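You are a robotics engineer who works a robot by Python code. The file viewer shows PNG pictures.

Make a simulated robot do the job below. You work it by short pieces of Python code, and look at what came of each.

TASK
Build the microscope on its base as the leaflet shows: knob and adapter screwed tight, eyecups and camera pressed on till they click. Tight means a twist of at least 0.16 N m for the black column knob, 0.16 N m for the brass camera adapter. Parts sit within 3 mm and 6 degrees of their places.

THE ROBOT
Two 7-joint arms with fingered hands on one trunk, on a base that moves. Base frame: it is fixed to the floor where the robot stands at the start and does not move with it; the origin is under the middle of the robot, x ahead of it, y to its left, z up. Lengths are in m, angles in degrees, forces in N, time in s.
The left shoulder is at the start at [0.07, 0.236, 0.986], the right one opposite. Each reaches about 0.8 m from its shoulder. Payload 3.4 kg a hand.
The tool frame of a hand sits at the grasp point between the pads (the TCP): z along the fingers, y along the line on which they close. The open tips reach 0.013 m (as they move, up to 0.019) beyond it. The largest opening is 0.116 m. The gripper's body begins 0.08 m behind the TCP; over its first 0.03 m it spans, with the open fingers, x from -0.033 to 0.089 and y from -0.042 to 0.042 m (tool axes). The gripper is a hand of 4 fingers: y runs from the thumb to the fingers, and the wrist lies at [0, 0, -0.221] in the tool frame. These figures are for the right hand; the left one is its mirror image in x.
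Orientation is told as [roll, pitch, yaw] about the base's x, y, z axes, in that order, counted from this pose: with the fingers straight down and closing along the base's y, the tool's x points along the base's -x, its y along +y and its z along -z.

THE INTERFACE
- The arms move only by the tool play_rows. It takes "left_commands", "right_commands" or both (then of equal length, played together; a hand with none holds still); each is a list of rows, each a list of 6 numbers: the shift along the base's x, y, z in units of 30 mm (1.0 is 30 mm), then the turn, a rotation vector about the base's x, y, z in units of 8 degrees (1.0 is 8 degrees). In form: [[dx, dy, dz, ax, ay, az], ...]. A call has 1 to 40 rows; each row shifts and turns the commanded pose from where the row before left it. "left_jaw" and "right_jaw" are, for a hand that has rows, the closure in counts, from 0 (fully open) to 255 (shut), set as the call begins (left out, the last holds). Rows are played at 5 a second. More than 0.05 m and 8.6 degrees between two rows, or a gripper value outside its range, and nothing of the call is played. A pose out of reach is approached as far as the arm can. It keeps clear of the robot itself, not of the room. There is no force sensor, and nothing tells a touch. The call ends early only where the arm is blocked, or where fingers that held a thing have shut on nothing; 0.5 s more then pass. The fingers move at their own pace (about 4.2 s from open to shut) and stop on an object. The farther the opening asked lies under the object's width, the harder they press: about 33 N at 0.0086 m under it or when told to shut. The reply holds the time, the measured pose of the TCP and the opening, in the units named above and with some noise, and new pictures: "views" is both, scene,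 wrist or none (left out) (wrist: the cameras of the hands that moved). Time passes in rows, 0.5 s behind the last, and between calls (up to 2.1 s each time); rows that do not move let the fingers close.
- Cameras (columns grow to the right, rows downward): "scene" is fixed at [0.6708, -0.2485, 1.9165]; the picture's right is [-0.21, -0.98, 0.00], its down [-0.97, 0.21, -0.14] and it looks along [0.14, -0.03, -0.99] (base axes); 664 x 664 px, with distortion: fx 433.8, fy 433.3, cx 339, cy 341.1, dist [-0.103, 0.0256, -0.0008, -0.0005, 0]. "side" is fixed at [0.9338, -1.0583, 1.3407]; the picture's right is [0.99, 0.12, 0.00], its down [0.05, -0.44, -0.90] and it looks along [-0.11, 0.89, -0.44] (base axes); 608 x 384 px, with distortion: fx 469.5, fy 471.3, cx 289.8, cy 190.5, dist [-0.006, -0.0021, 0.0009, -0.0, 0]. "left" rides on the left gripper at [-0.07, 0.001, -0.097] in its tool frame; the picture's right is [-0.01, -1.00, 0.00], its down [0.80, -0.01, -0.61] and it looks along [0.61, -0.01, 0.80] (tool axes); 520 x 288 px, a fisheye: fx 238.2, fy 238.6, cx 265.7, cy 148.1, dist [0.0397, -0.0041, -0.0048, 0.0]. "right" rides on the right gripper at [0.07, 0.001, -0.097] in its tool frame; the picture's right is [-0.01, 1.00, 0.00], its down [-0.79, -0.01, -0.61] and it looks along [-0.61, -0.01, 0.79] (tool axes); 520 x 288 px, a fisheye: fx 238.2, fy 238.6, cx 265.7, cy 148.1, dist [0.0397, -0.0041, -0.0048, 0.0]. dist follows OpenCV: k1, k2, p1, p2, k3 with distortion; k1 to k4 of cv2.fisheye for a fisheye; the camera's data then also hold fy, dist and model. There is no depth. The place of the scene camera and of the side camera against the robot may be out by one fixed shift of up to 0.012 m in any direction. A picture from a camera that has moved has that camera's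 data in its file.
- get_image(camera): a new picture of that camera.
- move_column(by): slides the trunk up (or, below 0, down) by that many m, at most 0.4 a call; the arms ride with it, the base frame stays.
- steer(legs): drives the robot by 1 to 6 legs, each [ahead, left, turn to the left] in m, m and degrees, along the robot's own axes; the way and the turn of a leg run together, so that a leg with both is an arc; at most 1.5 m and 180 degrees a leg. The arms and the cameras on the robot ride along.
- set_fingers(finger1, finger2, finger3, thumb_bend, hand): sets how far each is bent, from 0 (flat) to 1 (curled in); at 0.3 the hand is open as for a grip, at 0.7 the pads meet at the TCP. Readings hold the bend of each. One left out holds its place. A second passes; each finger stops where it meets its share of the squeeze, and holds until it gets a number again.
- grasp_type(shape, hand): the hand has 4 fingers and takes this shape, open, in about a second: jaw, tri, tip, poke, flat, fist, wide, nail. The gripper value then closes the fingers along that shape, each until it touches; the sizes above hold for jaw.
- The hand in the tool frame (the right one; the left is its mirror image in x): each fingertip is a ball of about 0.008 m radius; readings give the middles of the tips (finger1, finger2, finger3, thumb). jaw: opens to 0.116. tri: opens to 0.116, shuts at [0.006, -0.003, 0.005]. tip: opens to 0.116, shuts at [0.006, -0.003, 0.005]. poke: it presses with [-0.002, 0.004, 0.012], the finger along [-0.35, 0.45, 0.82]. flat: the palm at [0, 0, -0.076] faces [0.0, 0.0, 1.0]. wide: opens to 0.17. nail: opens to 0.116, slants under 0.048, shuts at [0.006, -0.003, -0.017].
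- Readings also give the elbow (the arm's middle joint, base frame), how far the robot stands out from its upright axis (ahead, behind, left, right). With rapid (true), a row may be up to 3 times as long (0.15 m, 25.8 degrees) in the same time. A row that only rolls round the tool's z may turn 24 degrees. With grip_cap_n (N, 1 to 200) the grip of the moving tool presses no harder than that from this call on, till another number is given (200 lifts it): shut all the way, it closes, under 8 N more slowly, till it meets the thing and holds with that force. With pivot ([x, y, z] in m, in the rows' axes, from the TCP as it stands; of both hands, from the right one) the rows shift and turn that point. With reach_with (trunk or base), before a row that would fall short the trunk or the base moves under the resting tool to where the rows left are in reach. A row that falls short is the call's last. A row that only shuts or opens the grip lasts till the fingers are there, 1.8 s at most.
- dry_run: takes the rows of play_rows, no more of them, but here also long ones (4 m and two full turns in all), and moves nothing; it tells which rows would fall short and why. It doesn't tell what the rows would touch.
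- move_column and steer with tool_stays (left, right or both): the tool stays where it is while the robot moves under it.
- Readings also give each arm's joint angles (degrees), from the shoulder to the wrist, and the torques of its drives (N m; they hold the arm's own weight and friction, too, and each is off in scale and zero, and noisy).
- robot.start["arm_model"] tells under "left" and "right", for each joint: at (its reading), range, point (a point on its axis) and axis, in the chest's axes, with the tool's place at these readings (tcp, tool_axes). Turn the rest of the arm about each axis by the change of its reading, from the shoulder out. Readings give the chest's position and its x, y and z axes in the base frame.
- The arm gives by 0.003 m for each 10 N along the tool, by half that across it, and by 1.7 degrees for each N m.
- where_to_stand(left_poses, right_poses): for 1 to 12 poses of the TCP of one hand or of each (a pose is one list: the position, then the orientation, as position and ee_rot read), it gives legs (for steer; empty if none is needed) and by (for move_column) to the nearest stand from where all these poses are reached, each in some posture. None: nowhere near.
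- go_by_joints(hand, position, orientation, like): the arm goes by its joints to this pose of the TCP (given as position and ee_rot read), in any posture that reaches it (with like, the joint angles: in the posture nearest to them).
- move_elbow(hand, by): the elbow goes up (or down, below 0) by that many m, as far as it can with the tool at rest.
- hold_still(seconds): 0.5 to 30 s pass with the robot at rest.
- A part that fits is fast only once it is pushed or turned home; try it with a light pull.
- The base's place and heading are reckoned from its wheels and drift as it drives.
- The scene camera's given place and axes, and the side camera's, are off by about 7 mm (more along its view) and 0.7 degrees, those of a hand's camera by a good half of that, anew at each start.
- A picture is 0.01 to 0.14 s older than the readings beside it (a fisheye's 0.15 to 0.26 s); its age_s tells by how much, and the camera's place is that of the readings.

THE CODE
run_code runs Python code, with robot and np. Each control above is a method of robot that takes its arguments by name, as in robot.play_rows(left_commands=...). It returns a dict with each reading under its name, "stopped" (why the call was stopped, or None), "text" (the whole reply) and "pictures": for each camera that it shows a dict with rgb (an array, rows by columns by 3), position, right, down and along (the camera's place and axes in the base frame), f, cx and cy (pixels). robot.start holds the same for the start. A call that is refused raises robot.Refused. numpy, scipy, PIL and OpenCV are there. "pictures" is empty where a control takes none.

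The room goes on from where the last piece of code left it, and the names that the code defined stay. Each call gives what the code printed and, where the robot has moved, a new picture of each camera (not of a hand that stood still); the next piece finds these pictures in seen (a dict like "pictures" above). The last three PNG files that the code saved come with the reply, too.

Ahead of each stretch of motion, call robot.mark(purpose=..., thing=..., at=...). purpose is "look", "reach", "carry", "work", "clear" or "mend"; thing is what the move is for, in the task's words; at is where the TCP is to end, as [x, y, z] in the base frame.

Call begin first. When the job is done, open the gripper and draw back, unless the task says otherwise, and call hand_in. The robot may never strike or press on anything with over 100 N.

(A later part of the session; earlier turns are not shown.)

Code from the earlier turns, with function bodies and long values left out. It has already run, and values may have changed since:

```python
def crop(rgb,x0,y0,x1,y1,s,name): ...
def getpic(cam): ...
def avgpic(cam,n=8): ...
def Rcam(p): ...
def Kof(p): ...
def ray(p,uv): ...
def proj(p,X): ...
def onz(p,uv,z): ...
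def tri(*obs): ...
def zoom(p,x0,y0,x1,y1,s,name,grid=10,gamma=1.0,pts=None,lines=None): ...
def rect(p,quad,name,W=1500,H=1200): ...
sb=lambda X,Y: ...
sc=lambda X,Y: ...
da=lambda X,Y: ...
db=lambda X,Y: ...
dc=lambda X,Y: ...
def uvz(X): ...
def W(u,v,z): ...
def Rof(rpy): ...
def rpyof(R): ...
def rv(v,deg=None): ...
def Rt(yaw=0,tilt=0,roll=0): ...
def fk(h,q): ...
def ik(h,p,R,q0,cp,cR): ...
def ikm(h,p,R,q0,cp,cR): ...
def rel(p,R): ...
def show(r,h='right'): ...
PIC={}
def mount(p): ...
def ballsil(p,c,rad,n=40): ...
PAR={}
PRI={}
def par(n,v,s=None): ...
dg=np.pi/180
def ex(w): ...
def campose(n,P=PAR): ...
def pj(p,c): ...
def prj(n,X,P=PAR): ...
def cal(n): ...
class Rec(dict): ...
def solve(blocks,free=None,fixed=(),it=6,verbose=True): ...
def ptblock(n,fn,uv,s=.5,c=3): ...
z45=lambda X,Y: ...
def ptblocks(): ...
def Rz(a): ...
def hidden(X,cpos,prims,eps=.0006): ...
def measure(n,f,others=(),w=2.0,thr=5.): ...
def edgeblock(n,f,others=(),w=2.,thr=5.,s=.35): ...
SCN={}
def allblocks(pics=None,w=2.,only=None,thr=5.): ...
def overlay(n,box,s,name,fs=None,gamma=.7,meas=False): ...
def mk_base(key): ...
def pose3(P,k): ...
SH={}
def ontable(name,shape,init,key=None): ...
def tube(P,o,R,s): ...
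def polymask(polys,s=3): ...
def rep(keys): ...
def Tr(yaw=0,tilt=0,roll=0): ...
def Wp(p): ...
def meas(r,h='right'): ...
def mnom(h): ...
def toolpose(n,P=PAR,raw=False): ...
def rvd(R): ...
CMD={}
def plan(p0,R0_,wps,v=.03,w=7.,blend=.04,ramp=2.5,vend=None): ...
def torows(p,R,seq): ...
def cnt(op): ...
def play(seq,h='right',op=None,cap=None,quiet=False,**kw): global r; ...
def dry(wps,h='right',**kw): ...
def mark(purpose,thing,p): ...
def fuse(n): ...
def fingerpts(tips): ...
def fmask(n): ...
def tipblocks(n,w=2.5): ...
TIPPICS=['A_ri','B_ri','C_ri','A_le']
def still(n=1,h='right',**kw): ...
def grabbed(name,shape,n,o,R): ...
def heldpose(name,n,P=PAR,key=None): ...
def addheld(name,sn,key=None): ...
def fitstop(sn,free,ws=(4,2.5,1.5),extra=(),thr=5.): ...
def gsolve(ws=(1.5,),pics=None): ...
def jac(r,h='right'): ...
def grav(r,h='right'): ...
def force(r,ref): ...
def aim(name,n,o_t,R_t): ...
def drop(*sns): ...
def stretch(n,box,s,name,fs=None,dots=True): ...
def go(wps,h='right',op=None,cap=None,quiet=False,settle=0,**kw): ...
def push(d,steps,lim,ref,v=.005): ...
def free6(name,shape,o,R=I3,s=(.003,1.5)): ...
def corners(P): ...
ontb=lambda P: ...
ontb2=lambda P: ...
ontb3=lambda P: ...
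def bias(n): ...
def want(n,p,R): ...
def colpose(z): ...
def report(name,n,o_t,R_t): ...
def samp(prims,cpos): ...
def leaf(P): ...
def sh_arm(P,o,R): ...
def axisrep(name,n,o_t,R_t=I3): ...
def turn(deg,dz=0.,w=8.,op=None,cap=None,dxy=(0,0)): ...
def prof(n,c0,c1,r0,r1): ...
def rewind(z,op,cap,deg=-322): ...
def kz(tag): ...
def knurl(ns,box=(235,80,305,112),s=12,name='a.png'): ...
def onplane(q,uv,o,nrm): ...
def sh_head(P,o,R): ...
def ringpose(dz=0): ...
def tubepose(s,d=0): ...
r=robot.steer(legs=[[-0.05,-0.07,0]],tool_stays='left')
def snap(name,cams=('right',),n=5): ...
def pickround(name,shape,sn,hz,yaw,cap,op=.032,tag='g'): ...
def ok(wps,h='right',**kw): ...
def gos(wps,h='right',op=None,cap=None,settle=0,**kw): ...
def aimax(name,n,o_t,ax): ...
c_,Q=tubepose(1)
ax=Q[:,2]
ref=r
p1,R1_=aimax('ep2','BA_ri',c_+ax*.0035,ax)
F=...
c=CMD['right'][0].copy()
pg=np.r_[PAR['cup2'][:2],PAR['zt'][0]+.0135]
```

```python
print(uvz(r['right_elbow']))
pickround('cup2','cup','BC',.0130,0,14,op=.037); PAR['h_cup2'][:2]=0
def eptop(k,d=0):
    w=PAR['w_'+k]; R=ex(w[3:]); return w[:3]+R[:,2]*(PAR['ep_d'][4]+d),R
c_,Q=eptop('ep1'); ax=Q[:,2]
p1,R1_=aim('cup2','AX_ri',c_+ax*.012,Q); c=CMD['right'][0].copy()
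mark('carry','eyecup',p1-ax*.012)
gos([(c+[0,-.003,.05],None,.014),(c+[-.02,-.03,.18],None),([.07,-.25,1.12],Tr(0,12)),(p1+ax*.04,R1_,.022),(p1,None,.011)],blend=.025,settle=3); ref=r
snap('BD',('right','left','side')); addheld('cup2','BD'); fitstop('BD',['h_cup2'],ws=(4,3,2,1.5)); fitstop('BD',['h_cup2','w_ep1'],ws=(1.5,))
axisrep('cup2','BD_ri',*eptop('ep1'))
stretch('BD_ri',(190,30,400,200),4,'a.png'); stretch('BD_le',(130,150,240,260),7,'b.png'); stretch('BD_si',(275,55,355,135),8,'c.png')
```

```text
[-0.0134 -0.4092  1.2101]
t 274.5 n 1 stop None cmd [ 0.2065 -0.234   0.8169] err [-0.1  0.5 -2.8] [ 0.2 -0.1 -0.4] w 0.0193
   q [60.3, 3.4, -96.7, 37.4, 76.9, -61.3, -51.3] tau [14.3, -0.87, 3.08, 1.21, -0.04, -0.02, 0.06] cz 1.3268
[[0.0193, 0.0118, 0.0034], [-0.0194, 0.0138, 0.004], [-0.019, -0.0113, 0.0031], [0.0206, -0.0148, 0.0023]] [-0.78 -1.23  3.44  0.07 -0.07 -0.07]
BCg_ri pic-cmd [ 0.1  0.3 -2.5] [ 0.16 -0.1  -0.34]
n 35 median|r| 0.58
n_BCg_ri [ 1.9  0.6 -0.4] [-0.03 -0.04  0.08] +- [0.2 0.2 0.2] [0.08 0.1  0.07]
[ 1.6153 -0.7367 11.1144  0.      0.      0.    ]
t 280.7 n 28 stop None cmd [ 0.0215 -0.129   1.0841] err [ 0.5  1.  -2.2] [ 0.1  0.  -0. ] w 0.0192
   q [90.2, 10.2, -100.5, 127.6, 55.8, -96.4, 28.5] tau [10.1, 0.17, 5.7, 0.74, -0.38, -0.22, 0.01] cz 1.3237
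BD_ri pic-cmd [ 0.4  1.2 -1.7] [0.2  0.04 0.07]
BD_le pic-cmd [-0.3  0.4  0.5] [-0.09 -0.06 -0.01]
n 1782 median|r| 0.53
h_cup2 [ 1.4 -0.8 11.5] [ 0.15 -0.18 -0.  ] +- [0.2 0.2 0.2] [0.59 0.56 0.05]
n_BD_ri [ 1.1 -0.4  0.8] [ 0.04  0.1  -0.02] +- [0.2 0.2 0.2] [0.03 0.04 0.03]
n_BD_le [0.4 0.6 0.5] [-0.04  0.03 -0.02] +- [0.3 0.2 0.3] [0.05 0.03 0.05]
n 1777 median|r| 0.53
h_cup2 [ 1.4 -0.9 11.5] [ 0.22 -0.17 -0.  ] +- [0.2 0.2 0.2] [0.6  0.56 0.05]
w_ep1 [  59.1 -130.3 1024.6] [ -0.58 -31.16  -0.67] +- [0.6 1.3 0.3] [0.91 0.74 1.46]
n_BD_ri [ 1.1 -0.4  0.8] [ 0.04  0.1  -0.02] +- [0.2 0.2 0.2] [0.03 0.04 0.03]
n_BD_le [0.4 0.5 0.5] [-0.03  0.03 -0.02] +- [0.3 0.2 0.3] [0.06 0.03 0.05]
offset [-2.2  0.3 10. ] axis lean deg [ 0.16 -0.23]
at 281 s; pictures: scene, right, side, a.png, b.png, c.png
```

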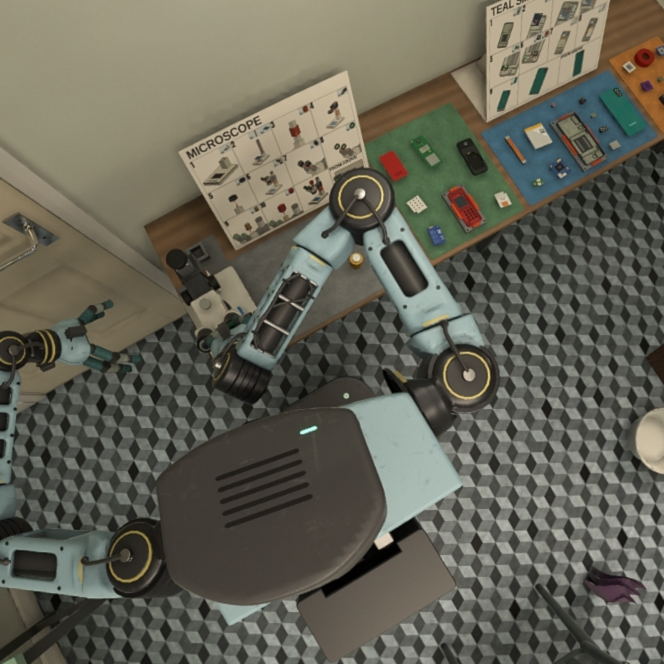

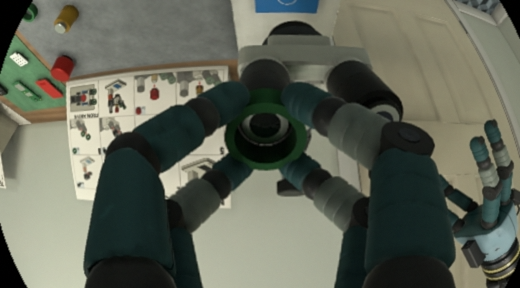

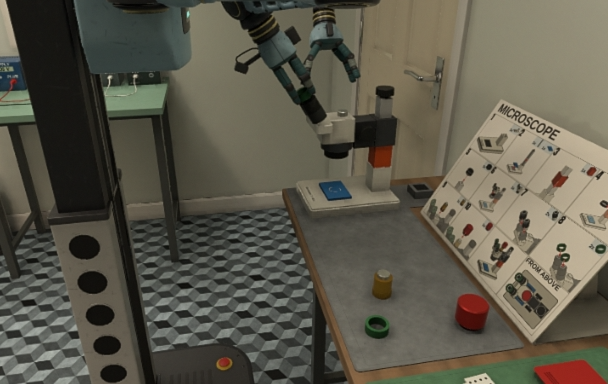

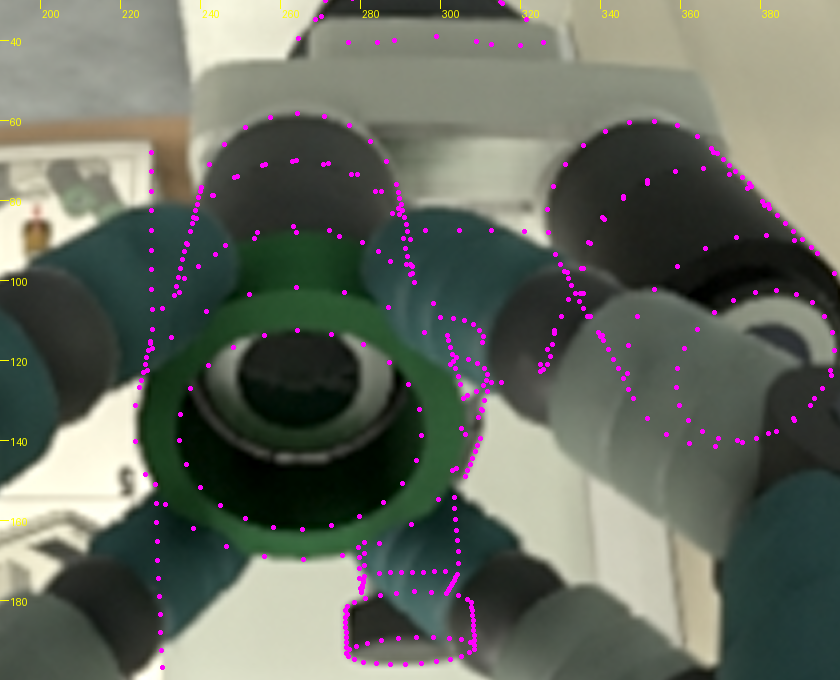

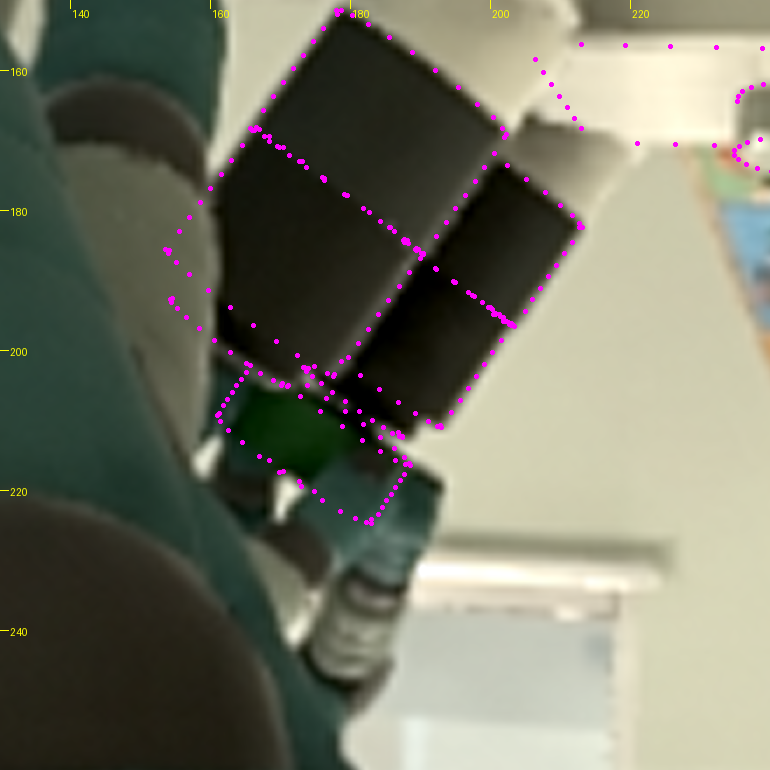

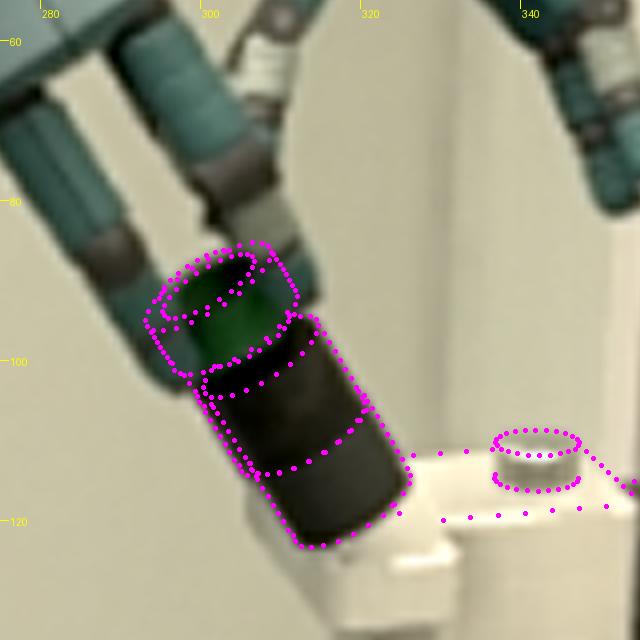

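```python
c_,Q=eptop('ep1'); ax=Q[:,2]
p1,R1_=aimax('cup2','BD_ri',c_+ax*.009,ax)
mark('work','eyecup',p1-ax*.009)
go([(p1,R1_),(p1-ax*.006,None)],v=.003,blend=.001,cap=22); F=force(r,ref); print(F[:3]@Q)
def press(steps,lim,n0,name,c_,Q):
    for s in steps:
        go([(CMD['right'][0]-Q[:,2]*s,None)],v=.003,quiet=True,ramp=1); F=force(r,ref)[:3]@Q; p,R=meas(r)
        o=p+PAR['n_'+n0][:3]+R@PAR['h_'+name][:3]
        print('part',((o-c_)@Q*1000).round(1),'err',((p-CMD['right'][0])@Q*1000).round(1),'F',F.round(1),'w',r['right_width'],r['stopped'])
        if -F[2]>lim: break
press([.002]*6,9,'BD_ri','cup2',c_,Q)
snap('BE',('right','left','side'),n=4); addheld('cup2','BE'); fitstop('BE',['h_cup2'],ws=(3,2,1.5)); axisrep('cup2','BE_ri',*eptop('ep1'))
stretch('BE_ri',(190,30,400,200),3.5,'a.png'); stretch('BE_le',(130,150,240,260),6,'b.png'); drop('BE')
```

```text
t 282.3 n 5 stop None cmd [ 0.027  -0.1294  1.0792] err [-0.5  1.1 -1.6] [ 0.3  0.  -0.1] w 0.0194
   q [89.9, 10.1, -101.2, 126.5, 55.1, -96.0, 28.1] tau [10.18, 0.02, 5.63, 0.87, -0.36, -0.17, 0.01] cz 1.3237
[-0.3728  0.1446  0.1798]
part [-0.4  0.1  3.1] err [-1.2  1.3  0.4] F [-0.5  0.1 -2.9] w 0.0193 None
part [0.  0.4 0.1] err [-0.8  1.6 -0.7] F [-0.5 -0.4 -3.7] w 0.0193 None
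part [-0.1  0.6 -0.2] err [-0.9  1.8  1. ] F [-0.5  1.3 -6.7] w 0.0193 None
part [-0.7 -0.1  0.5] err [-1.5  1.1  3.8] F [ -0.6   0.6 -10.9] w 0.0194 None
BE_ri pic-cmd [-3.4  1.1  3.3] [ 0.27 -0.1  -0.05]
BE_le pic-cmd [-1.5  0.8  1.4] [-0.07 -0.14 -0.03]
n 1761 median|r| 0.6
h_cup2 [ 2.2 -0.8 11.3] [-0.05  1.63 -0.  ] +- [0.3 0.2 0.3] [0.68 0.7  0.05]
n_BE_ri [ 2.  -0.2  0.9] [-0.    0.14 -0.11] +- [0.2 0.2 0.2] [0.03 0.04 0.03]
n_BE_le [ 0.4 -0.2  0.4] [-0.    0.1   0.02] +- [0.3 0.2 0.3] [0.05 0.03 0.05]
offset [-0.7 -0.1  1. ] axis lean deg [ 1.7 -0.2]
at 285 s; pictures: scene, right, side, a.png, b.png
```

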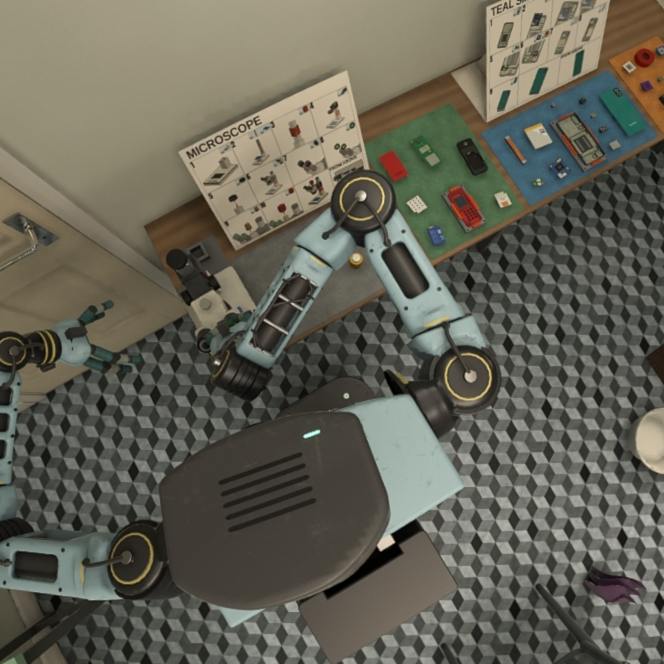

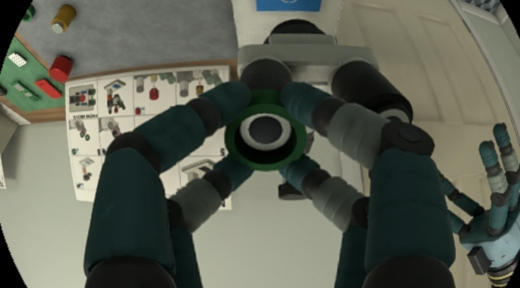

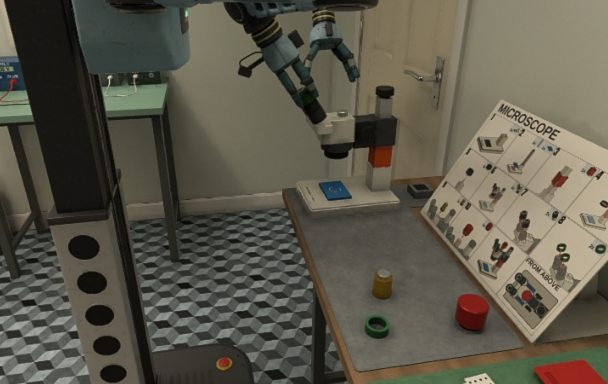

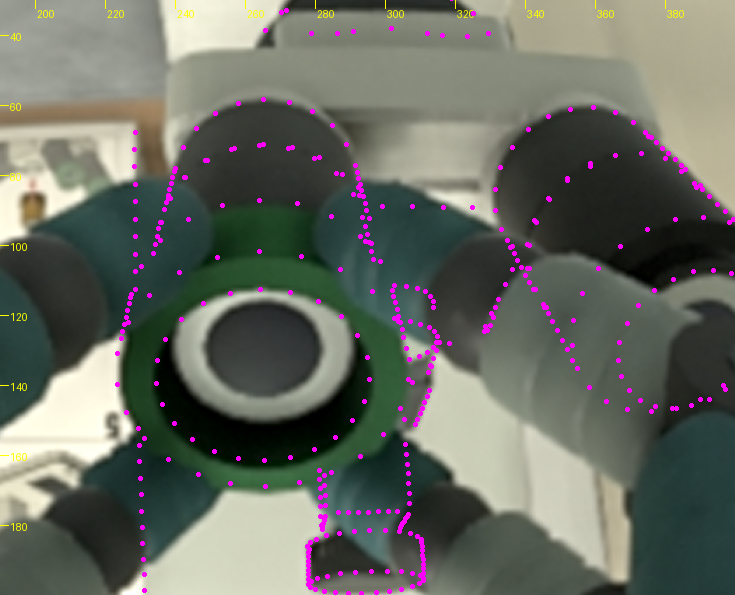

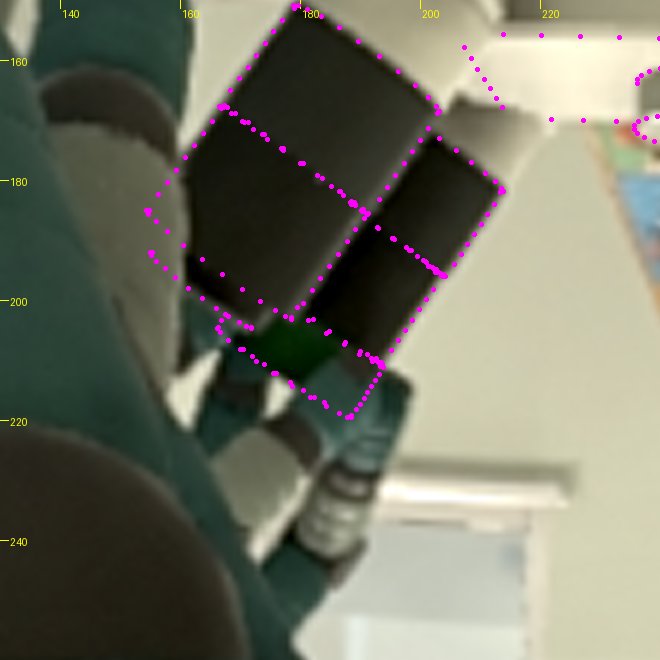

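```python
def lens(n):
    g=PIC[n]['rgbf']; col=g[105:170,262:268].mean((1,2)); d=np.diff(col); j=np.argmin(d[30:55])+30
    sub=j+.5*(d[j-1]-d[j+1])/(d[j-1]-2*d[j]+d[j+1]); 
    gr=(g[150:185,262:268,1]-g[150:185,262:268,0]).mean(1); e=np.diff(gr); k=np.argmax(e)
    print(n,'ring far edge row %.1f'%(105.5+sub),'cup inner far edge %.1f'%(150.5+k+.5*(e[k-1]-e[k+1])/(e[k-1]-2*e[k]+e[k+1])))
lens('BE_ri')
press([.002,.002],18,'BD_ri','cup2',c_,Q); snap('BF',('right',),n=4); drop('BF'); lens('BF_ri')
home=p1-ax*.009
go([(home+ax*.0035,None)],v=.004,settle=1); print(force(r,ref)[:3]@Q)
snap('BG',('right','left'),n=4); drop('BG'); lens('BG_ri')
knurl(['BE_ri','BF_ri','BG_ri'],box=(210,50,320,180),s=3); stretch('BG_le',(140,150,240,240),7,'b.png',dots=False)
```

```text
BE_ri ring far edge row 149.9 cup inner far edge 163.8
part [-0.9  0.3  0.4] err [-0.9  1.4  5.5] F [ -1.9   0.8 -15.3] w 0.0194 None
part [-1.2  0.5  0.2] err [-1.2  1.7  7.2] F [ -2.2   1.8 -20.5] w 0.0194 None
BF_ri pic-cmd [-4.8  1.1  6. ] [ 0.35 -0.2  -0.07]
BF_ri ring far edge row 150.2 cup inner far edge 164.3
t 288.4 n 6 stop None cmd [ 0.0267 -0.1294  1.0797] err [ 1.3  0.9 -0.8] [ 0.2  0.  -0.2] w 0.0195
   q [89.8, 10.1, -101.0, 126.5, 55.1, -96.2, 28.0] tau [10.23, -0.55, 5.83, 0.61, -0.38, -0.11, -0.02] cz 1.3238
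[-0.2472  1.1735  0.3571]
BG_ri pic-cmd [ 0.1  1.  -0.3] [ 0.18 -0.01 -0.19]
BG_le pic-cmd [-0.3 -0.4  1.7] [-0.09 -0.21  0.03]
BG_ri ring far edge row 148.9 cup inner far edge 163.2
at 288 s; pictures: scene, right, side, a.png, b.png
```

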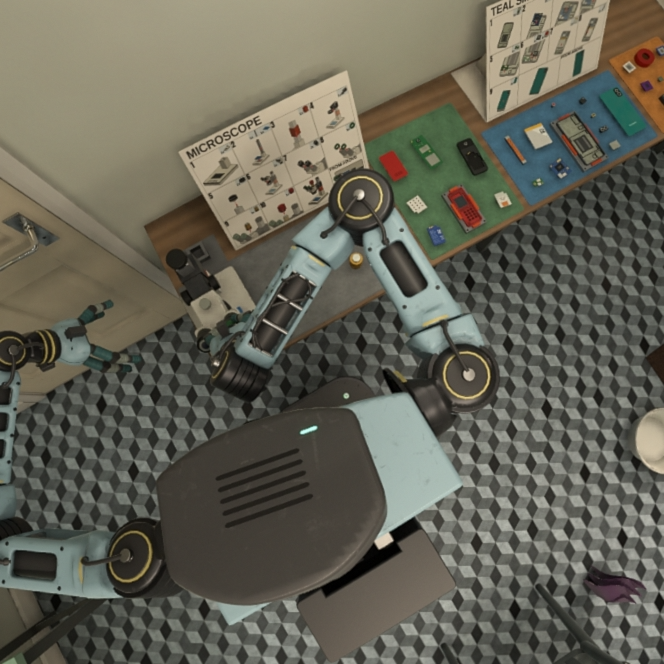

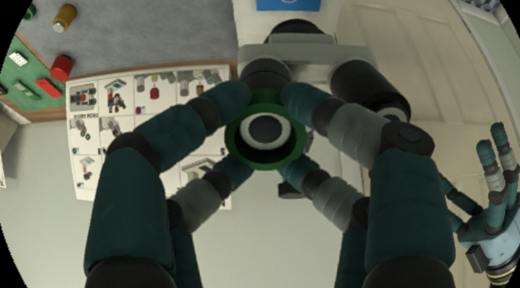

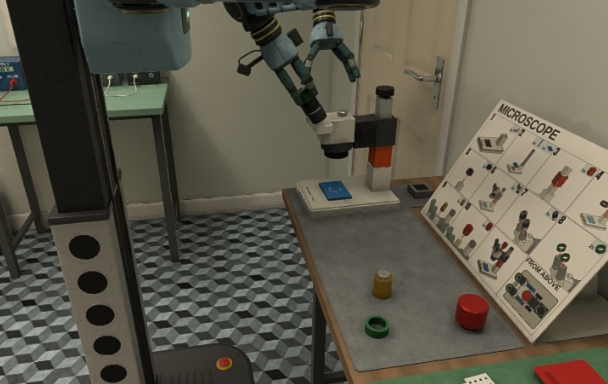

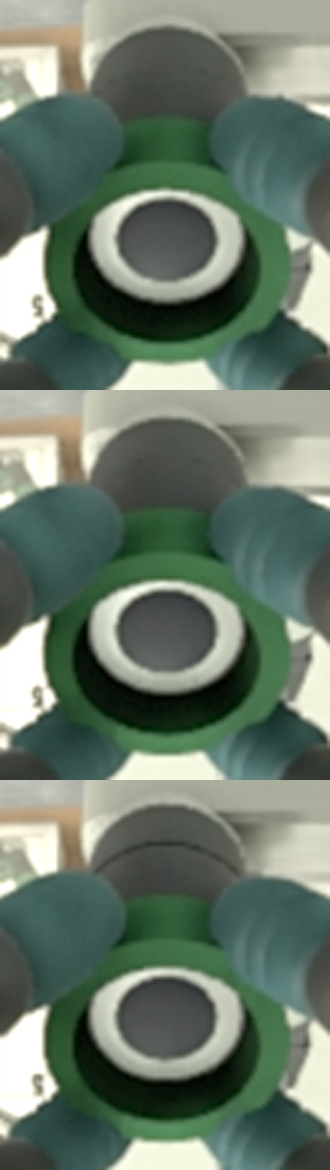

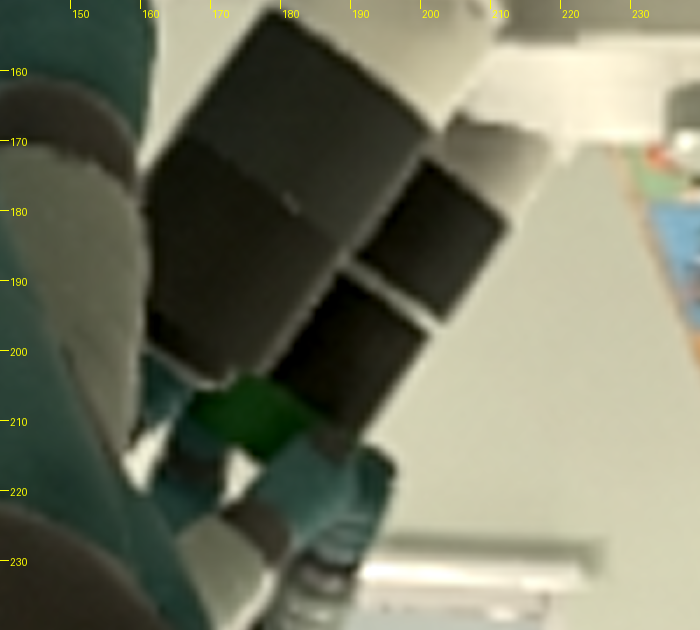

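```python
go([(home-ax*.002,None)],v=.004); print(force(r,ref)[:3]@Q)
c=home.copy()
mark('clear','eyecup',c+ax*.04)
go([(c-ax*.0005,None)],op=.04,settle=2,quiet=True); print(r['right_width'])
free6('cup2','cup',*eptop('ep1'))
pg=np.r_[PAR['cup1'][:2],PAR['zt'][0]+.0135]
mark('reach','eyecup',pg)
gos([(c+ax*.045,None,.018),([.06,-.26,1.115],Tr(0,12)),(pg+[0.01,0.02,.17],Tr(0)),(pg+[-.001,0,.045],None)],blend=.02,settle=2)
snap('BH',('right','left','side','scene')); TIPPICS.append('BH_ri'); fitstop('BH',['w_ep1','w_ep2','w_cup2','w_head'],ws=(3,1.5))
gsolve((1.5,)); rep(['cup1','cup_d','w_cup2','w_ep2','w_ep1','w_head','n_BH_ri']); print(bias('BH_ri')[0],rvd(bias('BH_ri')[1]),eptop('ep1')[0])
stretch('BH_ri',(160,20,460,220),2.8,'a.png'); stretch('BH_le',(140,130,260,240),6,'b.png'); stretch('BH_si',(275,65,355,145),7,'c.png')
```

```text
t 289.2 n 3 stop None cmd [ 0.0296 -0.1295  1.075 ] err [-2.6  2.   0.9] [ 0.2  0.  -0.2] w 0.0195
   q [90.1, 10.1, -102.2, 126.1, 54.6, -95.0, 28.3] tau [9.68, -0.27, 4.58, 0.24, -0.13, 0.01, 0.01] cz 1.3267
[-1.5568  1.0201 -3.3982]
0.0415
t 296.3 n 25 stop None cmd [ 0.0455 -0.5462  0.8614] err [ 0.1  0.1 -0.7] [ 0.   0.1 -0.1] w 0.0409
   q [64.8, 73.6, -105.6, 98.4, 74.3, -52.3, -59.6] tau [8.17, 3.35, 4.97, 1.13, -0.04, -0.09, 0.05] cz 1.3253
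BH_ri pic-cmd [ 0.2  0.1 -0.2] [-0.06  0.1  -0.04]
BH_le pic-cmd [-0.5 -1.5  2.1] [ 0.04 -0.12 -0.  ]
n 2129 median|r| 0.54
w_ep1 [  59.4 -129.4 1024.8] [  0.21 -30.72  -0.47] +- [0.8 0.7 0.3] [1.07 1.21 1.47]
w_ep2 [  60.9  -66.2 1025.2] [ -0.61 -32.01  -0.73] +- [0.7 0.6 0.3] [0.82 0.87 1.46]
w_cup2 [  35.  -129.2 1065.9] [  0.49 -31.04  -0.37] +- [0.3 0.2 0.3] [0.97 0.83 1.46]
w_head [113.  -98.1 922. ] [-0.02 -0.69 -0.51] +- [0.3 0.3 0.1] [0.19 0.14 0.19]
n_BH_ri [-0.2 -0.2 -1.3] [-0.06  0.04 -0.  ] +- [0.2 0.1 0.3] [0.04 0.07 0.03]
n_BH_le [ 0.7  0.7 -0.8] [-0.05  0.14  0.01] +- [0.3 0.3 0.3] [0.05 0.03 0.05]
n 42607 median|r| 0.53
cup1 [  46.5 -546.3]
cup_d [19.  13.9 14.2]
w_cup2 [  34.9 -129.3 1065.8] [  0.53 -31.12  -0.36] +- [0.3 0.3 0.3] [0.96 0.82 1.47]
w_ep2 [  60.6  -66.  1025. ] [ -0.56 -31.8   -0.72] +- [0.4 0.4 0.2] [0.6  0.45 1.45]
w_ep1 [  59.3 -129.3 1024.7] [ -0.17 -30.98  -0.58] +- [0.3 0.4 0.2] [0.56 0.38 1.45]
w_head [113.  -97.9 921.9] [ 0.11 -0.84 -0.58] +- [0.2 0.2 0.2] [0.06 0.06 0.06]
n_BH_ri [-0.2 -0.2 -1.3] [-0.05  0.04 -0.  ] +- [0.3 0.3 0.3] [0.05 0.08 0.04]
[-0.     -0.0002 -0.0016] [-0.1153  0.1392 -0.0434] [ 0.035  -0.1291  1.0652]
at 296 s; pictures: scene, right, side, a.png, b.png, c.png
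```

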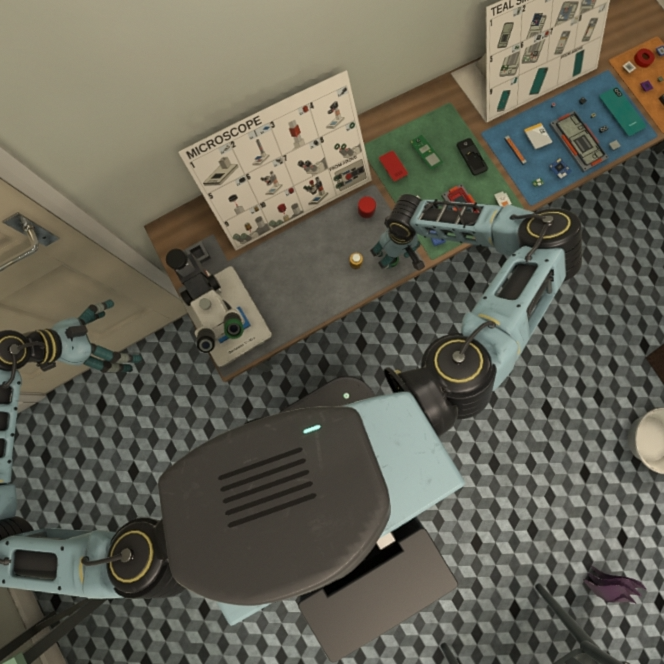

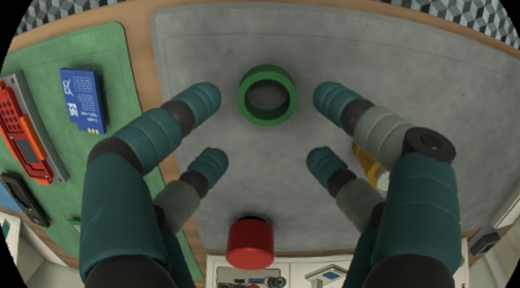

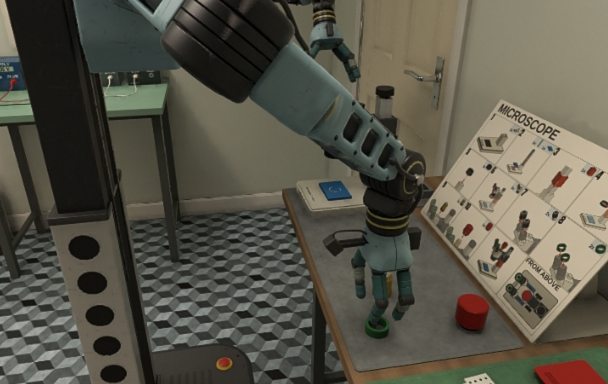

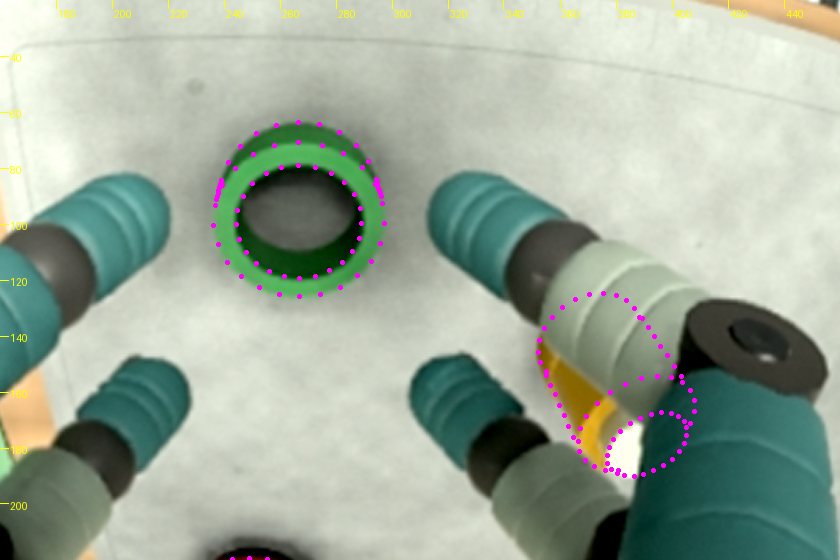

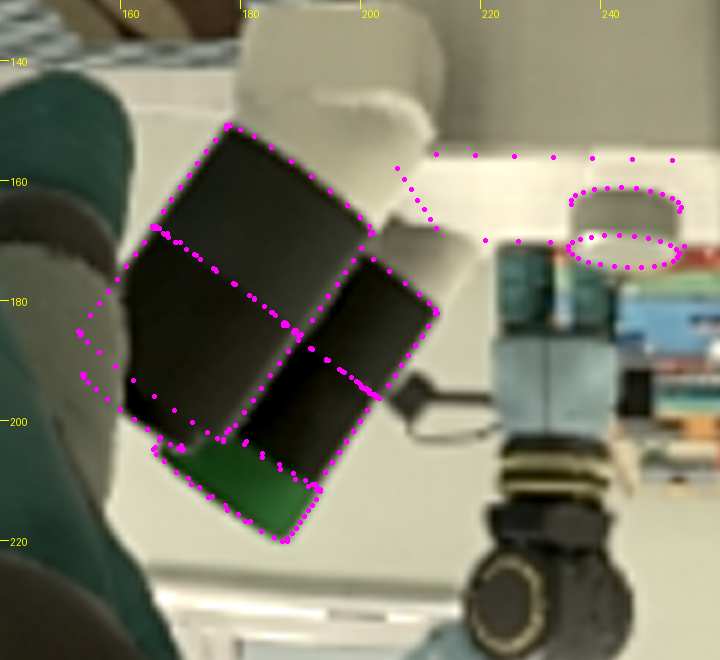

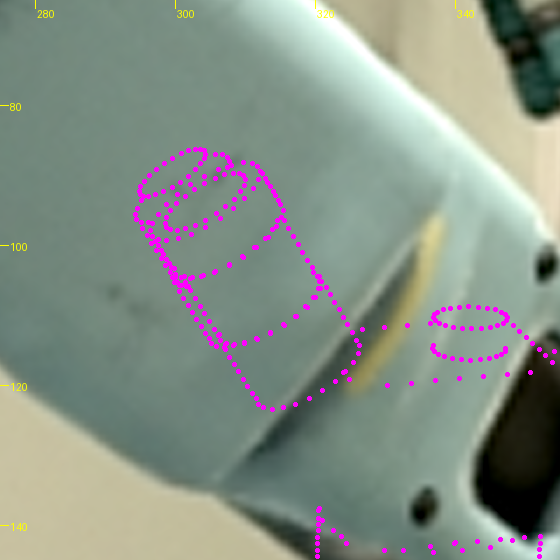

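```python
SCN.pop('BH_si')
pickround('cup1','cup','BH',.0125,0,14,op=.037); PAR['h_cup1'][:2]=[.0008,0]
c_,Q=eptop('ep2'); ax=Q[:,2]
p1,R1_=aim('cup1','BA_ri',c_+ax*.012,Q); c=CMD['right'][0].copy()
mark('carry','eyecup',p1-ax*.012)
gos([(c+[0,0,.07],None,.018),([.06,-.27,1.12],Tr(0,12)),(p1+ax*.04+[.005,-.05,0],Tr(0,28)),(p1+ax*.035,R1_,.02),(p1,None,.011)],blend=.022,settle=3); ref=r
snap('BI',('right','left','side')); addheld('cup1','BI'); fitstop('BI',['h_cup1'],ws=(4,3,2,1.5)); fitstop('BI',['h_cup1','w_ep2'],ws=(1.5,))
axisrep('cup1','BI_ri',*eptop('ep2'))
def addring(n,k):
    f=lambda P:[SH['ep'](P,P['w_'+k][:3],ex(P['w_'+k][3:]))[2]]; X,_=samp(f(PAR),campose(n)[0]); return prj(n,X)
zoom(PIC['BI_ri'],210,70,320,180,7,'b.png',gamma=.6,pts=addring('BI_ri','ep2'))
stretch('BI_ri',(130,30,340,200),4,'a.png'); stretch('BI_si',(275,55,355,135),8,'c.png')
```

```text
t 299.5 n 1 stop None cmd [ 0.0465 -0.546   0.817 ] err [-0.9  0.3 -1.7] [ 0.3  0.  -0.1] w 0.0151
   q [62.0, 67.2, -109.4, 90.1, 75.6, -45.1, -60.3] tau [7.84, 4.55, 4.35, 0.61, 0.03, 0.03, -0.01] cz 1.3254
[[0.0189, 0.014, 0.0026], [-0.0186, 0.0125, 0.0032], [-0.0186, -0.016, 0.0037], [0.0203, -0.0098, 0.0036]] [-0.5  -1.15  1.82  0.31 -0.23  0.07]
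BHg_ri pic-cmd [-0.4  0.1 -0.9] [ 0.28  0.04 -0.08]
n 92 median|r| 0.85
n_BHg_ri [ 0.7  0.2 -0.9] [-0.05 -0.02  0.08] +- [0.3 0.2 0.4] [0.05 0.08 0.04]
[ 0.3894 -0.607  12.2296  0.      0.      0.    ]
t 306.5 n 31 stop None cmd [ 0.0214 -0.066   1.0866] err [ 0.2  0.8 -1. ] [ 0.1 -0.2  0. ] w 0.0162
   q [91.4, -3.3, -99.8, 114.9, 58.6, -96.3, 28.9] tau [10.15, 0.72, 6.12, 0.48, -0.37, -0.26, 0.01] cz 1.3236
BI_ri pic-cmd [ 0.7  0.2 -0.5] [ 0.12 -0.27  0.1 ]
BI_le pic-cmd [-0.3  0.7  1.3] [-0.08 -0.11  0.05]
n 1720 median|r| 0.56
h_cup1 [-0.6 -0.7 12.7] [0.74 0.19 0.  ] +- [0.3 0.2 0.3] [0.75 0.59 0.05]
n_BI_ri [ 0.6  1.6 -0.3] [-0.1   0.1  -0.06] +- [0.2 0.1 0.2] [0.03 0.04 0.03]
n_BI_le [ 0.3  0.1 -0.4] [-0.03  0.07 -0.04] +- [0.3 0.2 0.3] [0.05 0.03 0.05]
n 1722 median|r| 0.55
h_cup1 [-0.6 -0.7 12.7] [ 0.79  0.16 -0.  ] +- [0.3 0.2 0.3] [0.75 0.58 0.05]
w_ep2 [  59.5  -68.8 1024.8] [ -0.26 -31.13  -0.64] +- [0.7 1.2 0.3] [0.83 0.87 1.46]
n_BI_ri [ 0.6  1.6 -0.3] [-0.1   0.1  -0.06] +- [0.2 0.1 0.2] [0.03 0.04 0.03]
n_BI_le [ 0.3  0.1 -0.3] [-0.03  0.08 -0.04] +- [0.3 0.2 0.3] [0.05 0.03 0.05]
offset [ 0.8  3.2 11.2] axis lean deg [-0.93  1.16]
at 307 s; pictures: scene, right, side, b.png, a.png, c.png
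```

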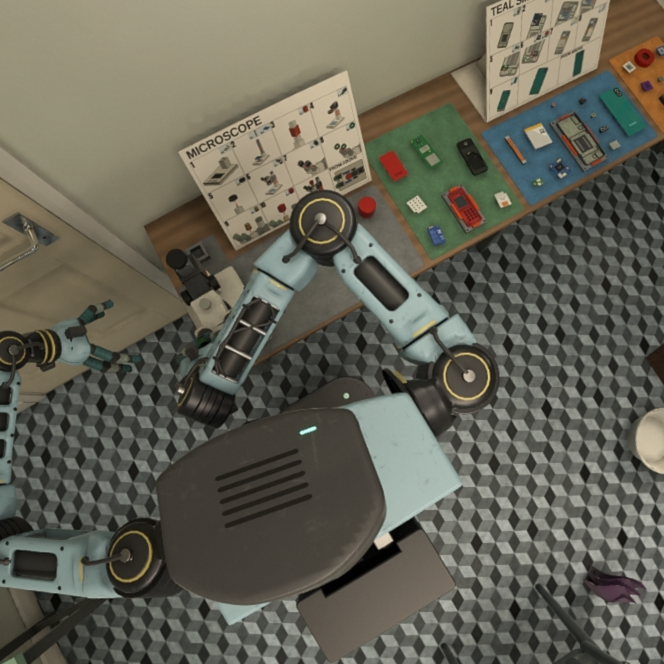

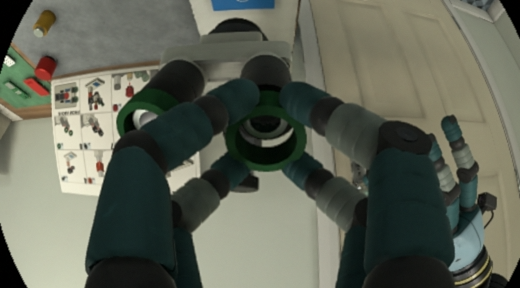

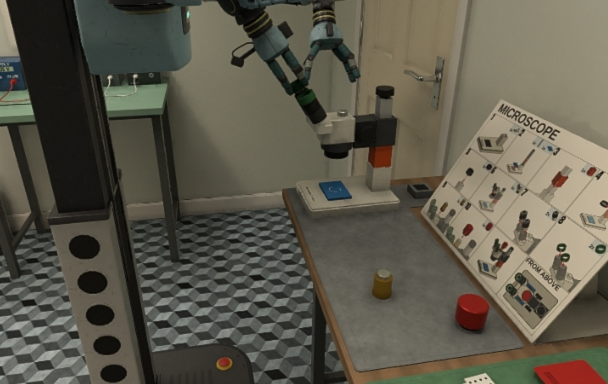

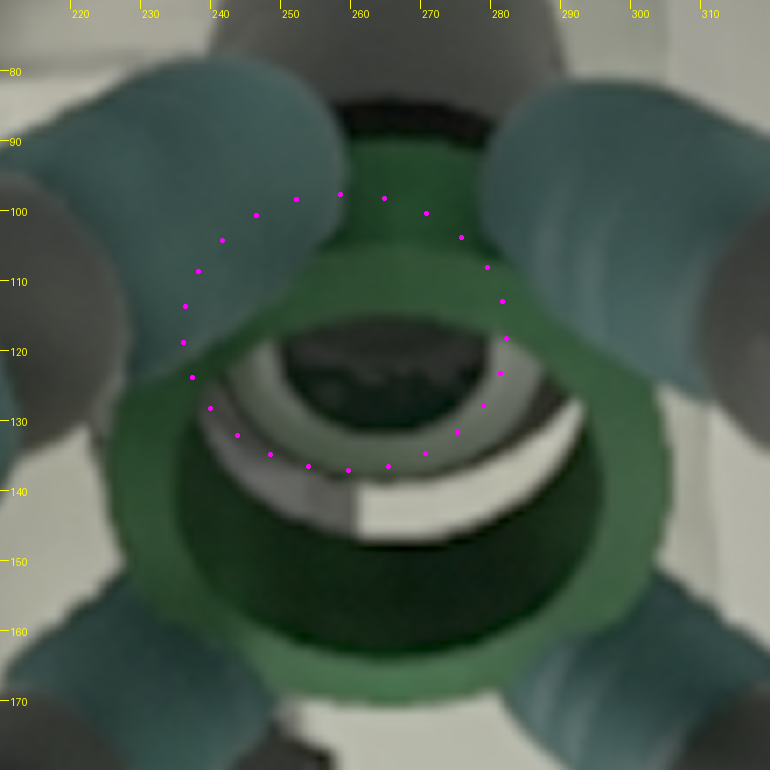

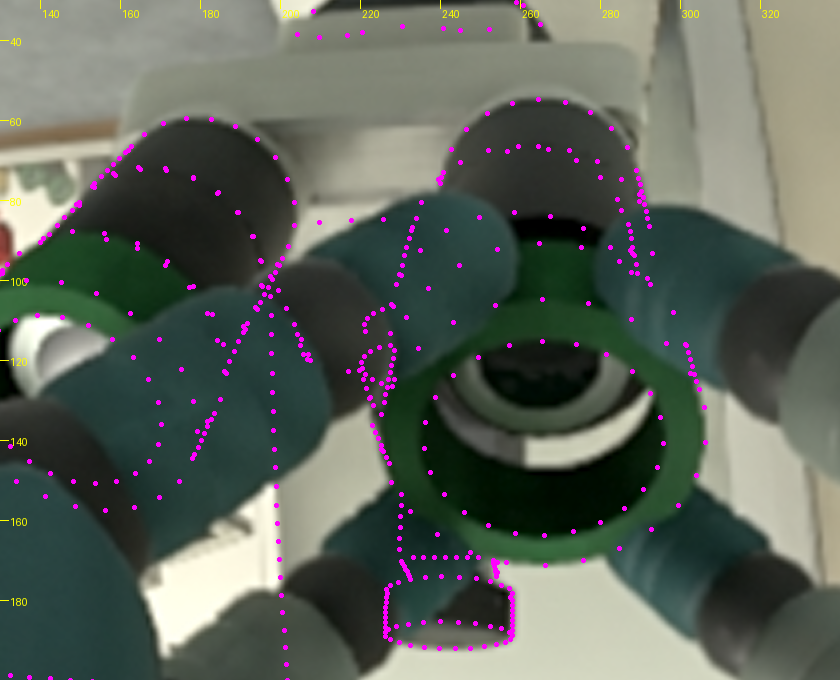

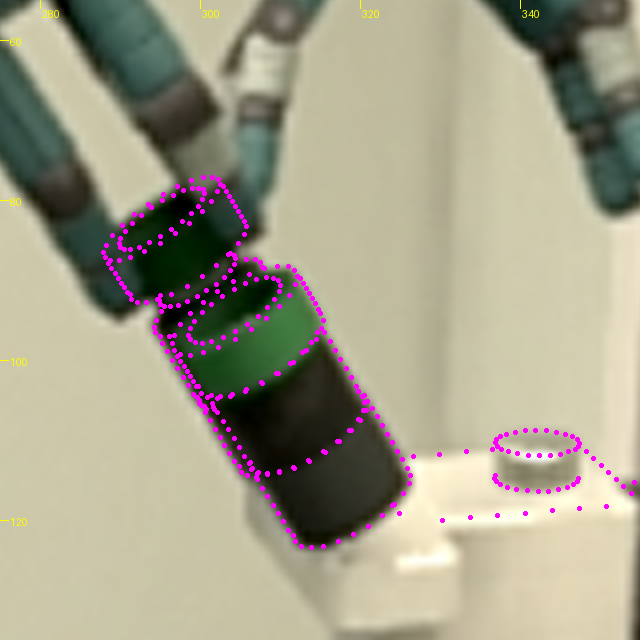

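```python
PAR['w_ep2'][:]=np.r_[.0605,-.066,1.025,np.array([-.4,-31.6,-.72])*dg]
axisrep('cup1','BI_ri',*eptop('ep2'))
zoom(PIC['BI_ri'],220,75,310,175,6,'b.png',gamma=.6,pts=addring('BI_ri','ep2'))
```

```text
offset [ 0.3  0.2 11.5] axis lean deg [-0.45  1.  ]
at 307 s; pictures: b.png
```

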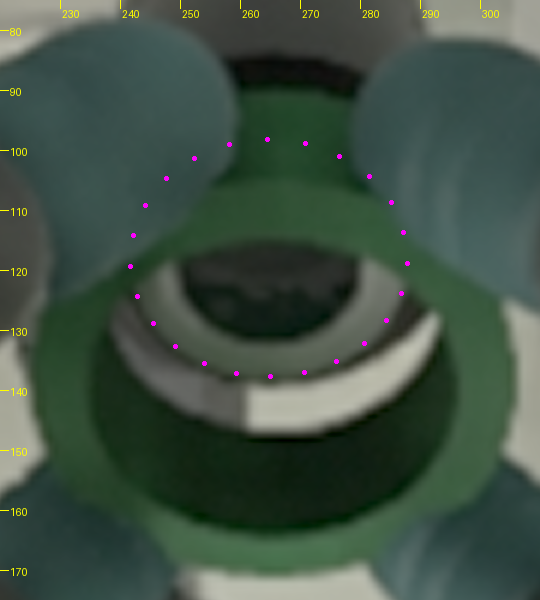

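```python
c_,Q=eptop('ep2'); ax=Q[:,2]
p1,R1_=aimax('cup1','BI_ri',c_+ax*.009,ax); home=p1-ax*.009
mark('work','eyecup',home)
go([(p1,R1_),(p1-ax*.006,None)],v=.003,blend=.001,cap=22); F=force(r,ref); print(F[:3]@Q)
if F[:3]@ax>-4:
    press([.005,.004,.002],12,'BI_ri','cup1',c_,Q); snap('BJ',('right',),n=4); drop('BJ'); lens('BJ_ri')
    go([(home+ax*.0035,None)],v=.004,settle=1); print(force(r,ref)[:3]@Q)
    snap('BK',('right','left'),n=4); drop('BK','BI','BD'); lens('BK_ri')
    knurl(['BJ_ri','BK_ri'],box=(210,50,320,180),s=3); stretch('BK_le',(140,140,240,230),7,'b.png',dots=False)
```

```text
t 307.7 n 5 stop None cmd [ 0.0257 -0.0665  1.0793] err [-3.3  1.   0.6] [ 0.  -0.2  0.1] w 0.0157
   q [90.8, -2.1, -100.4, 115.2, 57.5, -94.5, 28.3] tau [8.8, 1.39, 4.41, -0.38, -0.25, -0.16, -0.03] cz 1.3229
[-0.9684 -0.535  -6.4744]
at 308 s; pictures: scene, right, side
```

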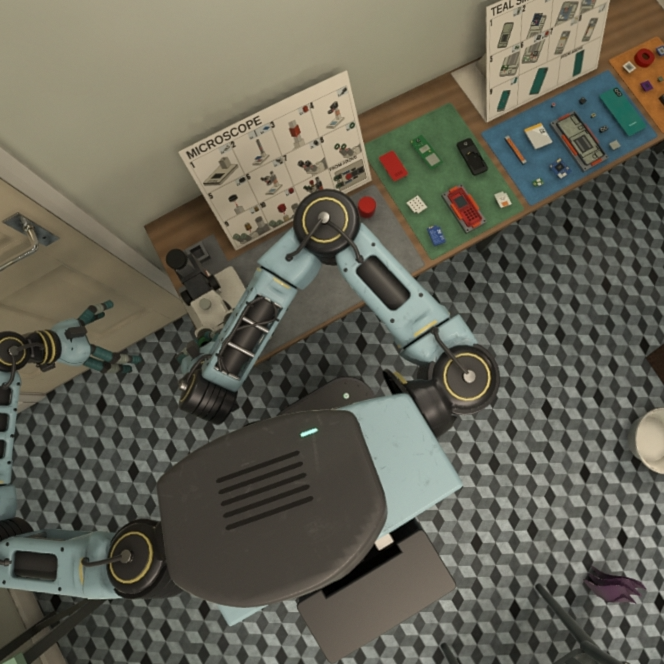

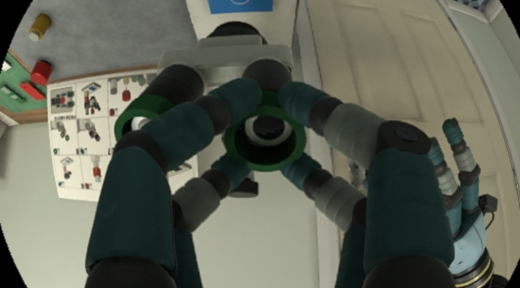

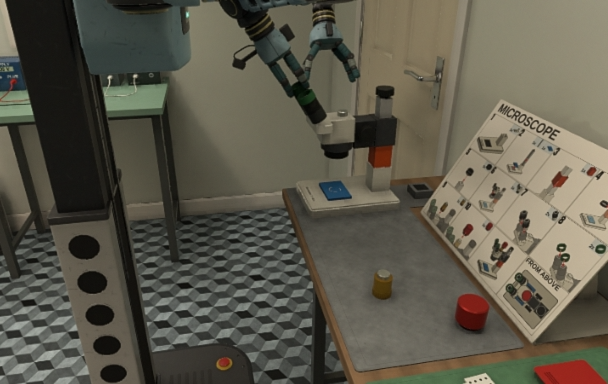

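```python
snap('BJ',('right','left','side'),n=6); addheld('cup1','BJ'); fitstop('BJ',['h_cup1'],ws=(3,2,1.5)); axisrep('cup1','BJ_ri',*eptop('ep2'))
zoom(PIC['BJ_ri'],220,75,310,175,7,'b.png',gamma=.6,pts=addring('BJ_ri','ep2')); stretch('BJ_ri',(130,30,340,200),3.5,'a.png'); print(r['right_fingertips'])
```

```text
BJ_ri pic-cmd [-2.4  0.5  0.7] [ 0.07 -0.27  0.06]
BJ_le pic-cmd [-0.5  0.9  1. ] [-0.08 -0.15  0.02]
n 1698 median|r| 0.61
h_cup1 [-0.8 -0.6 12.9] [-0.66 -0.13 -0.  ] +- [0.3 0.3 0.3] [0.87 0.64 0.05]
n_BJ_ri [ 1.5 -0.   1.1] [-0.06  0.21 -0.04] +- [0.2 0.2 0.2] [0.03 0.04 0.03]
n_BJ_le [ 0.2 -0.2  0.3] [-0.02  0.12 -0.01] +- [0.3 0.2 0.3] [0.05 0.03 0.05]
offset [-0.6 -1.1  6. ] axis lean deg [-0.19 -1.42]
[[0.019, 0.0132, 0.003], [-0.0184, 0.0132, 0.003], [-0.0191, -0.0148, 0.0039], [0.021, -0.0093, 0.0022]]
at 308 s; pictures: b.png, a.png
```

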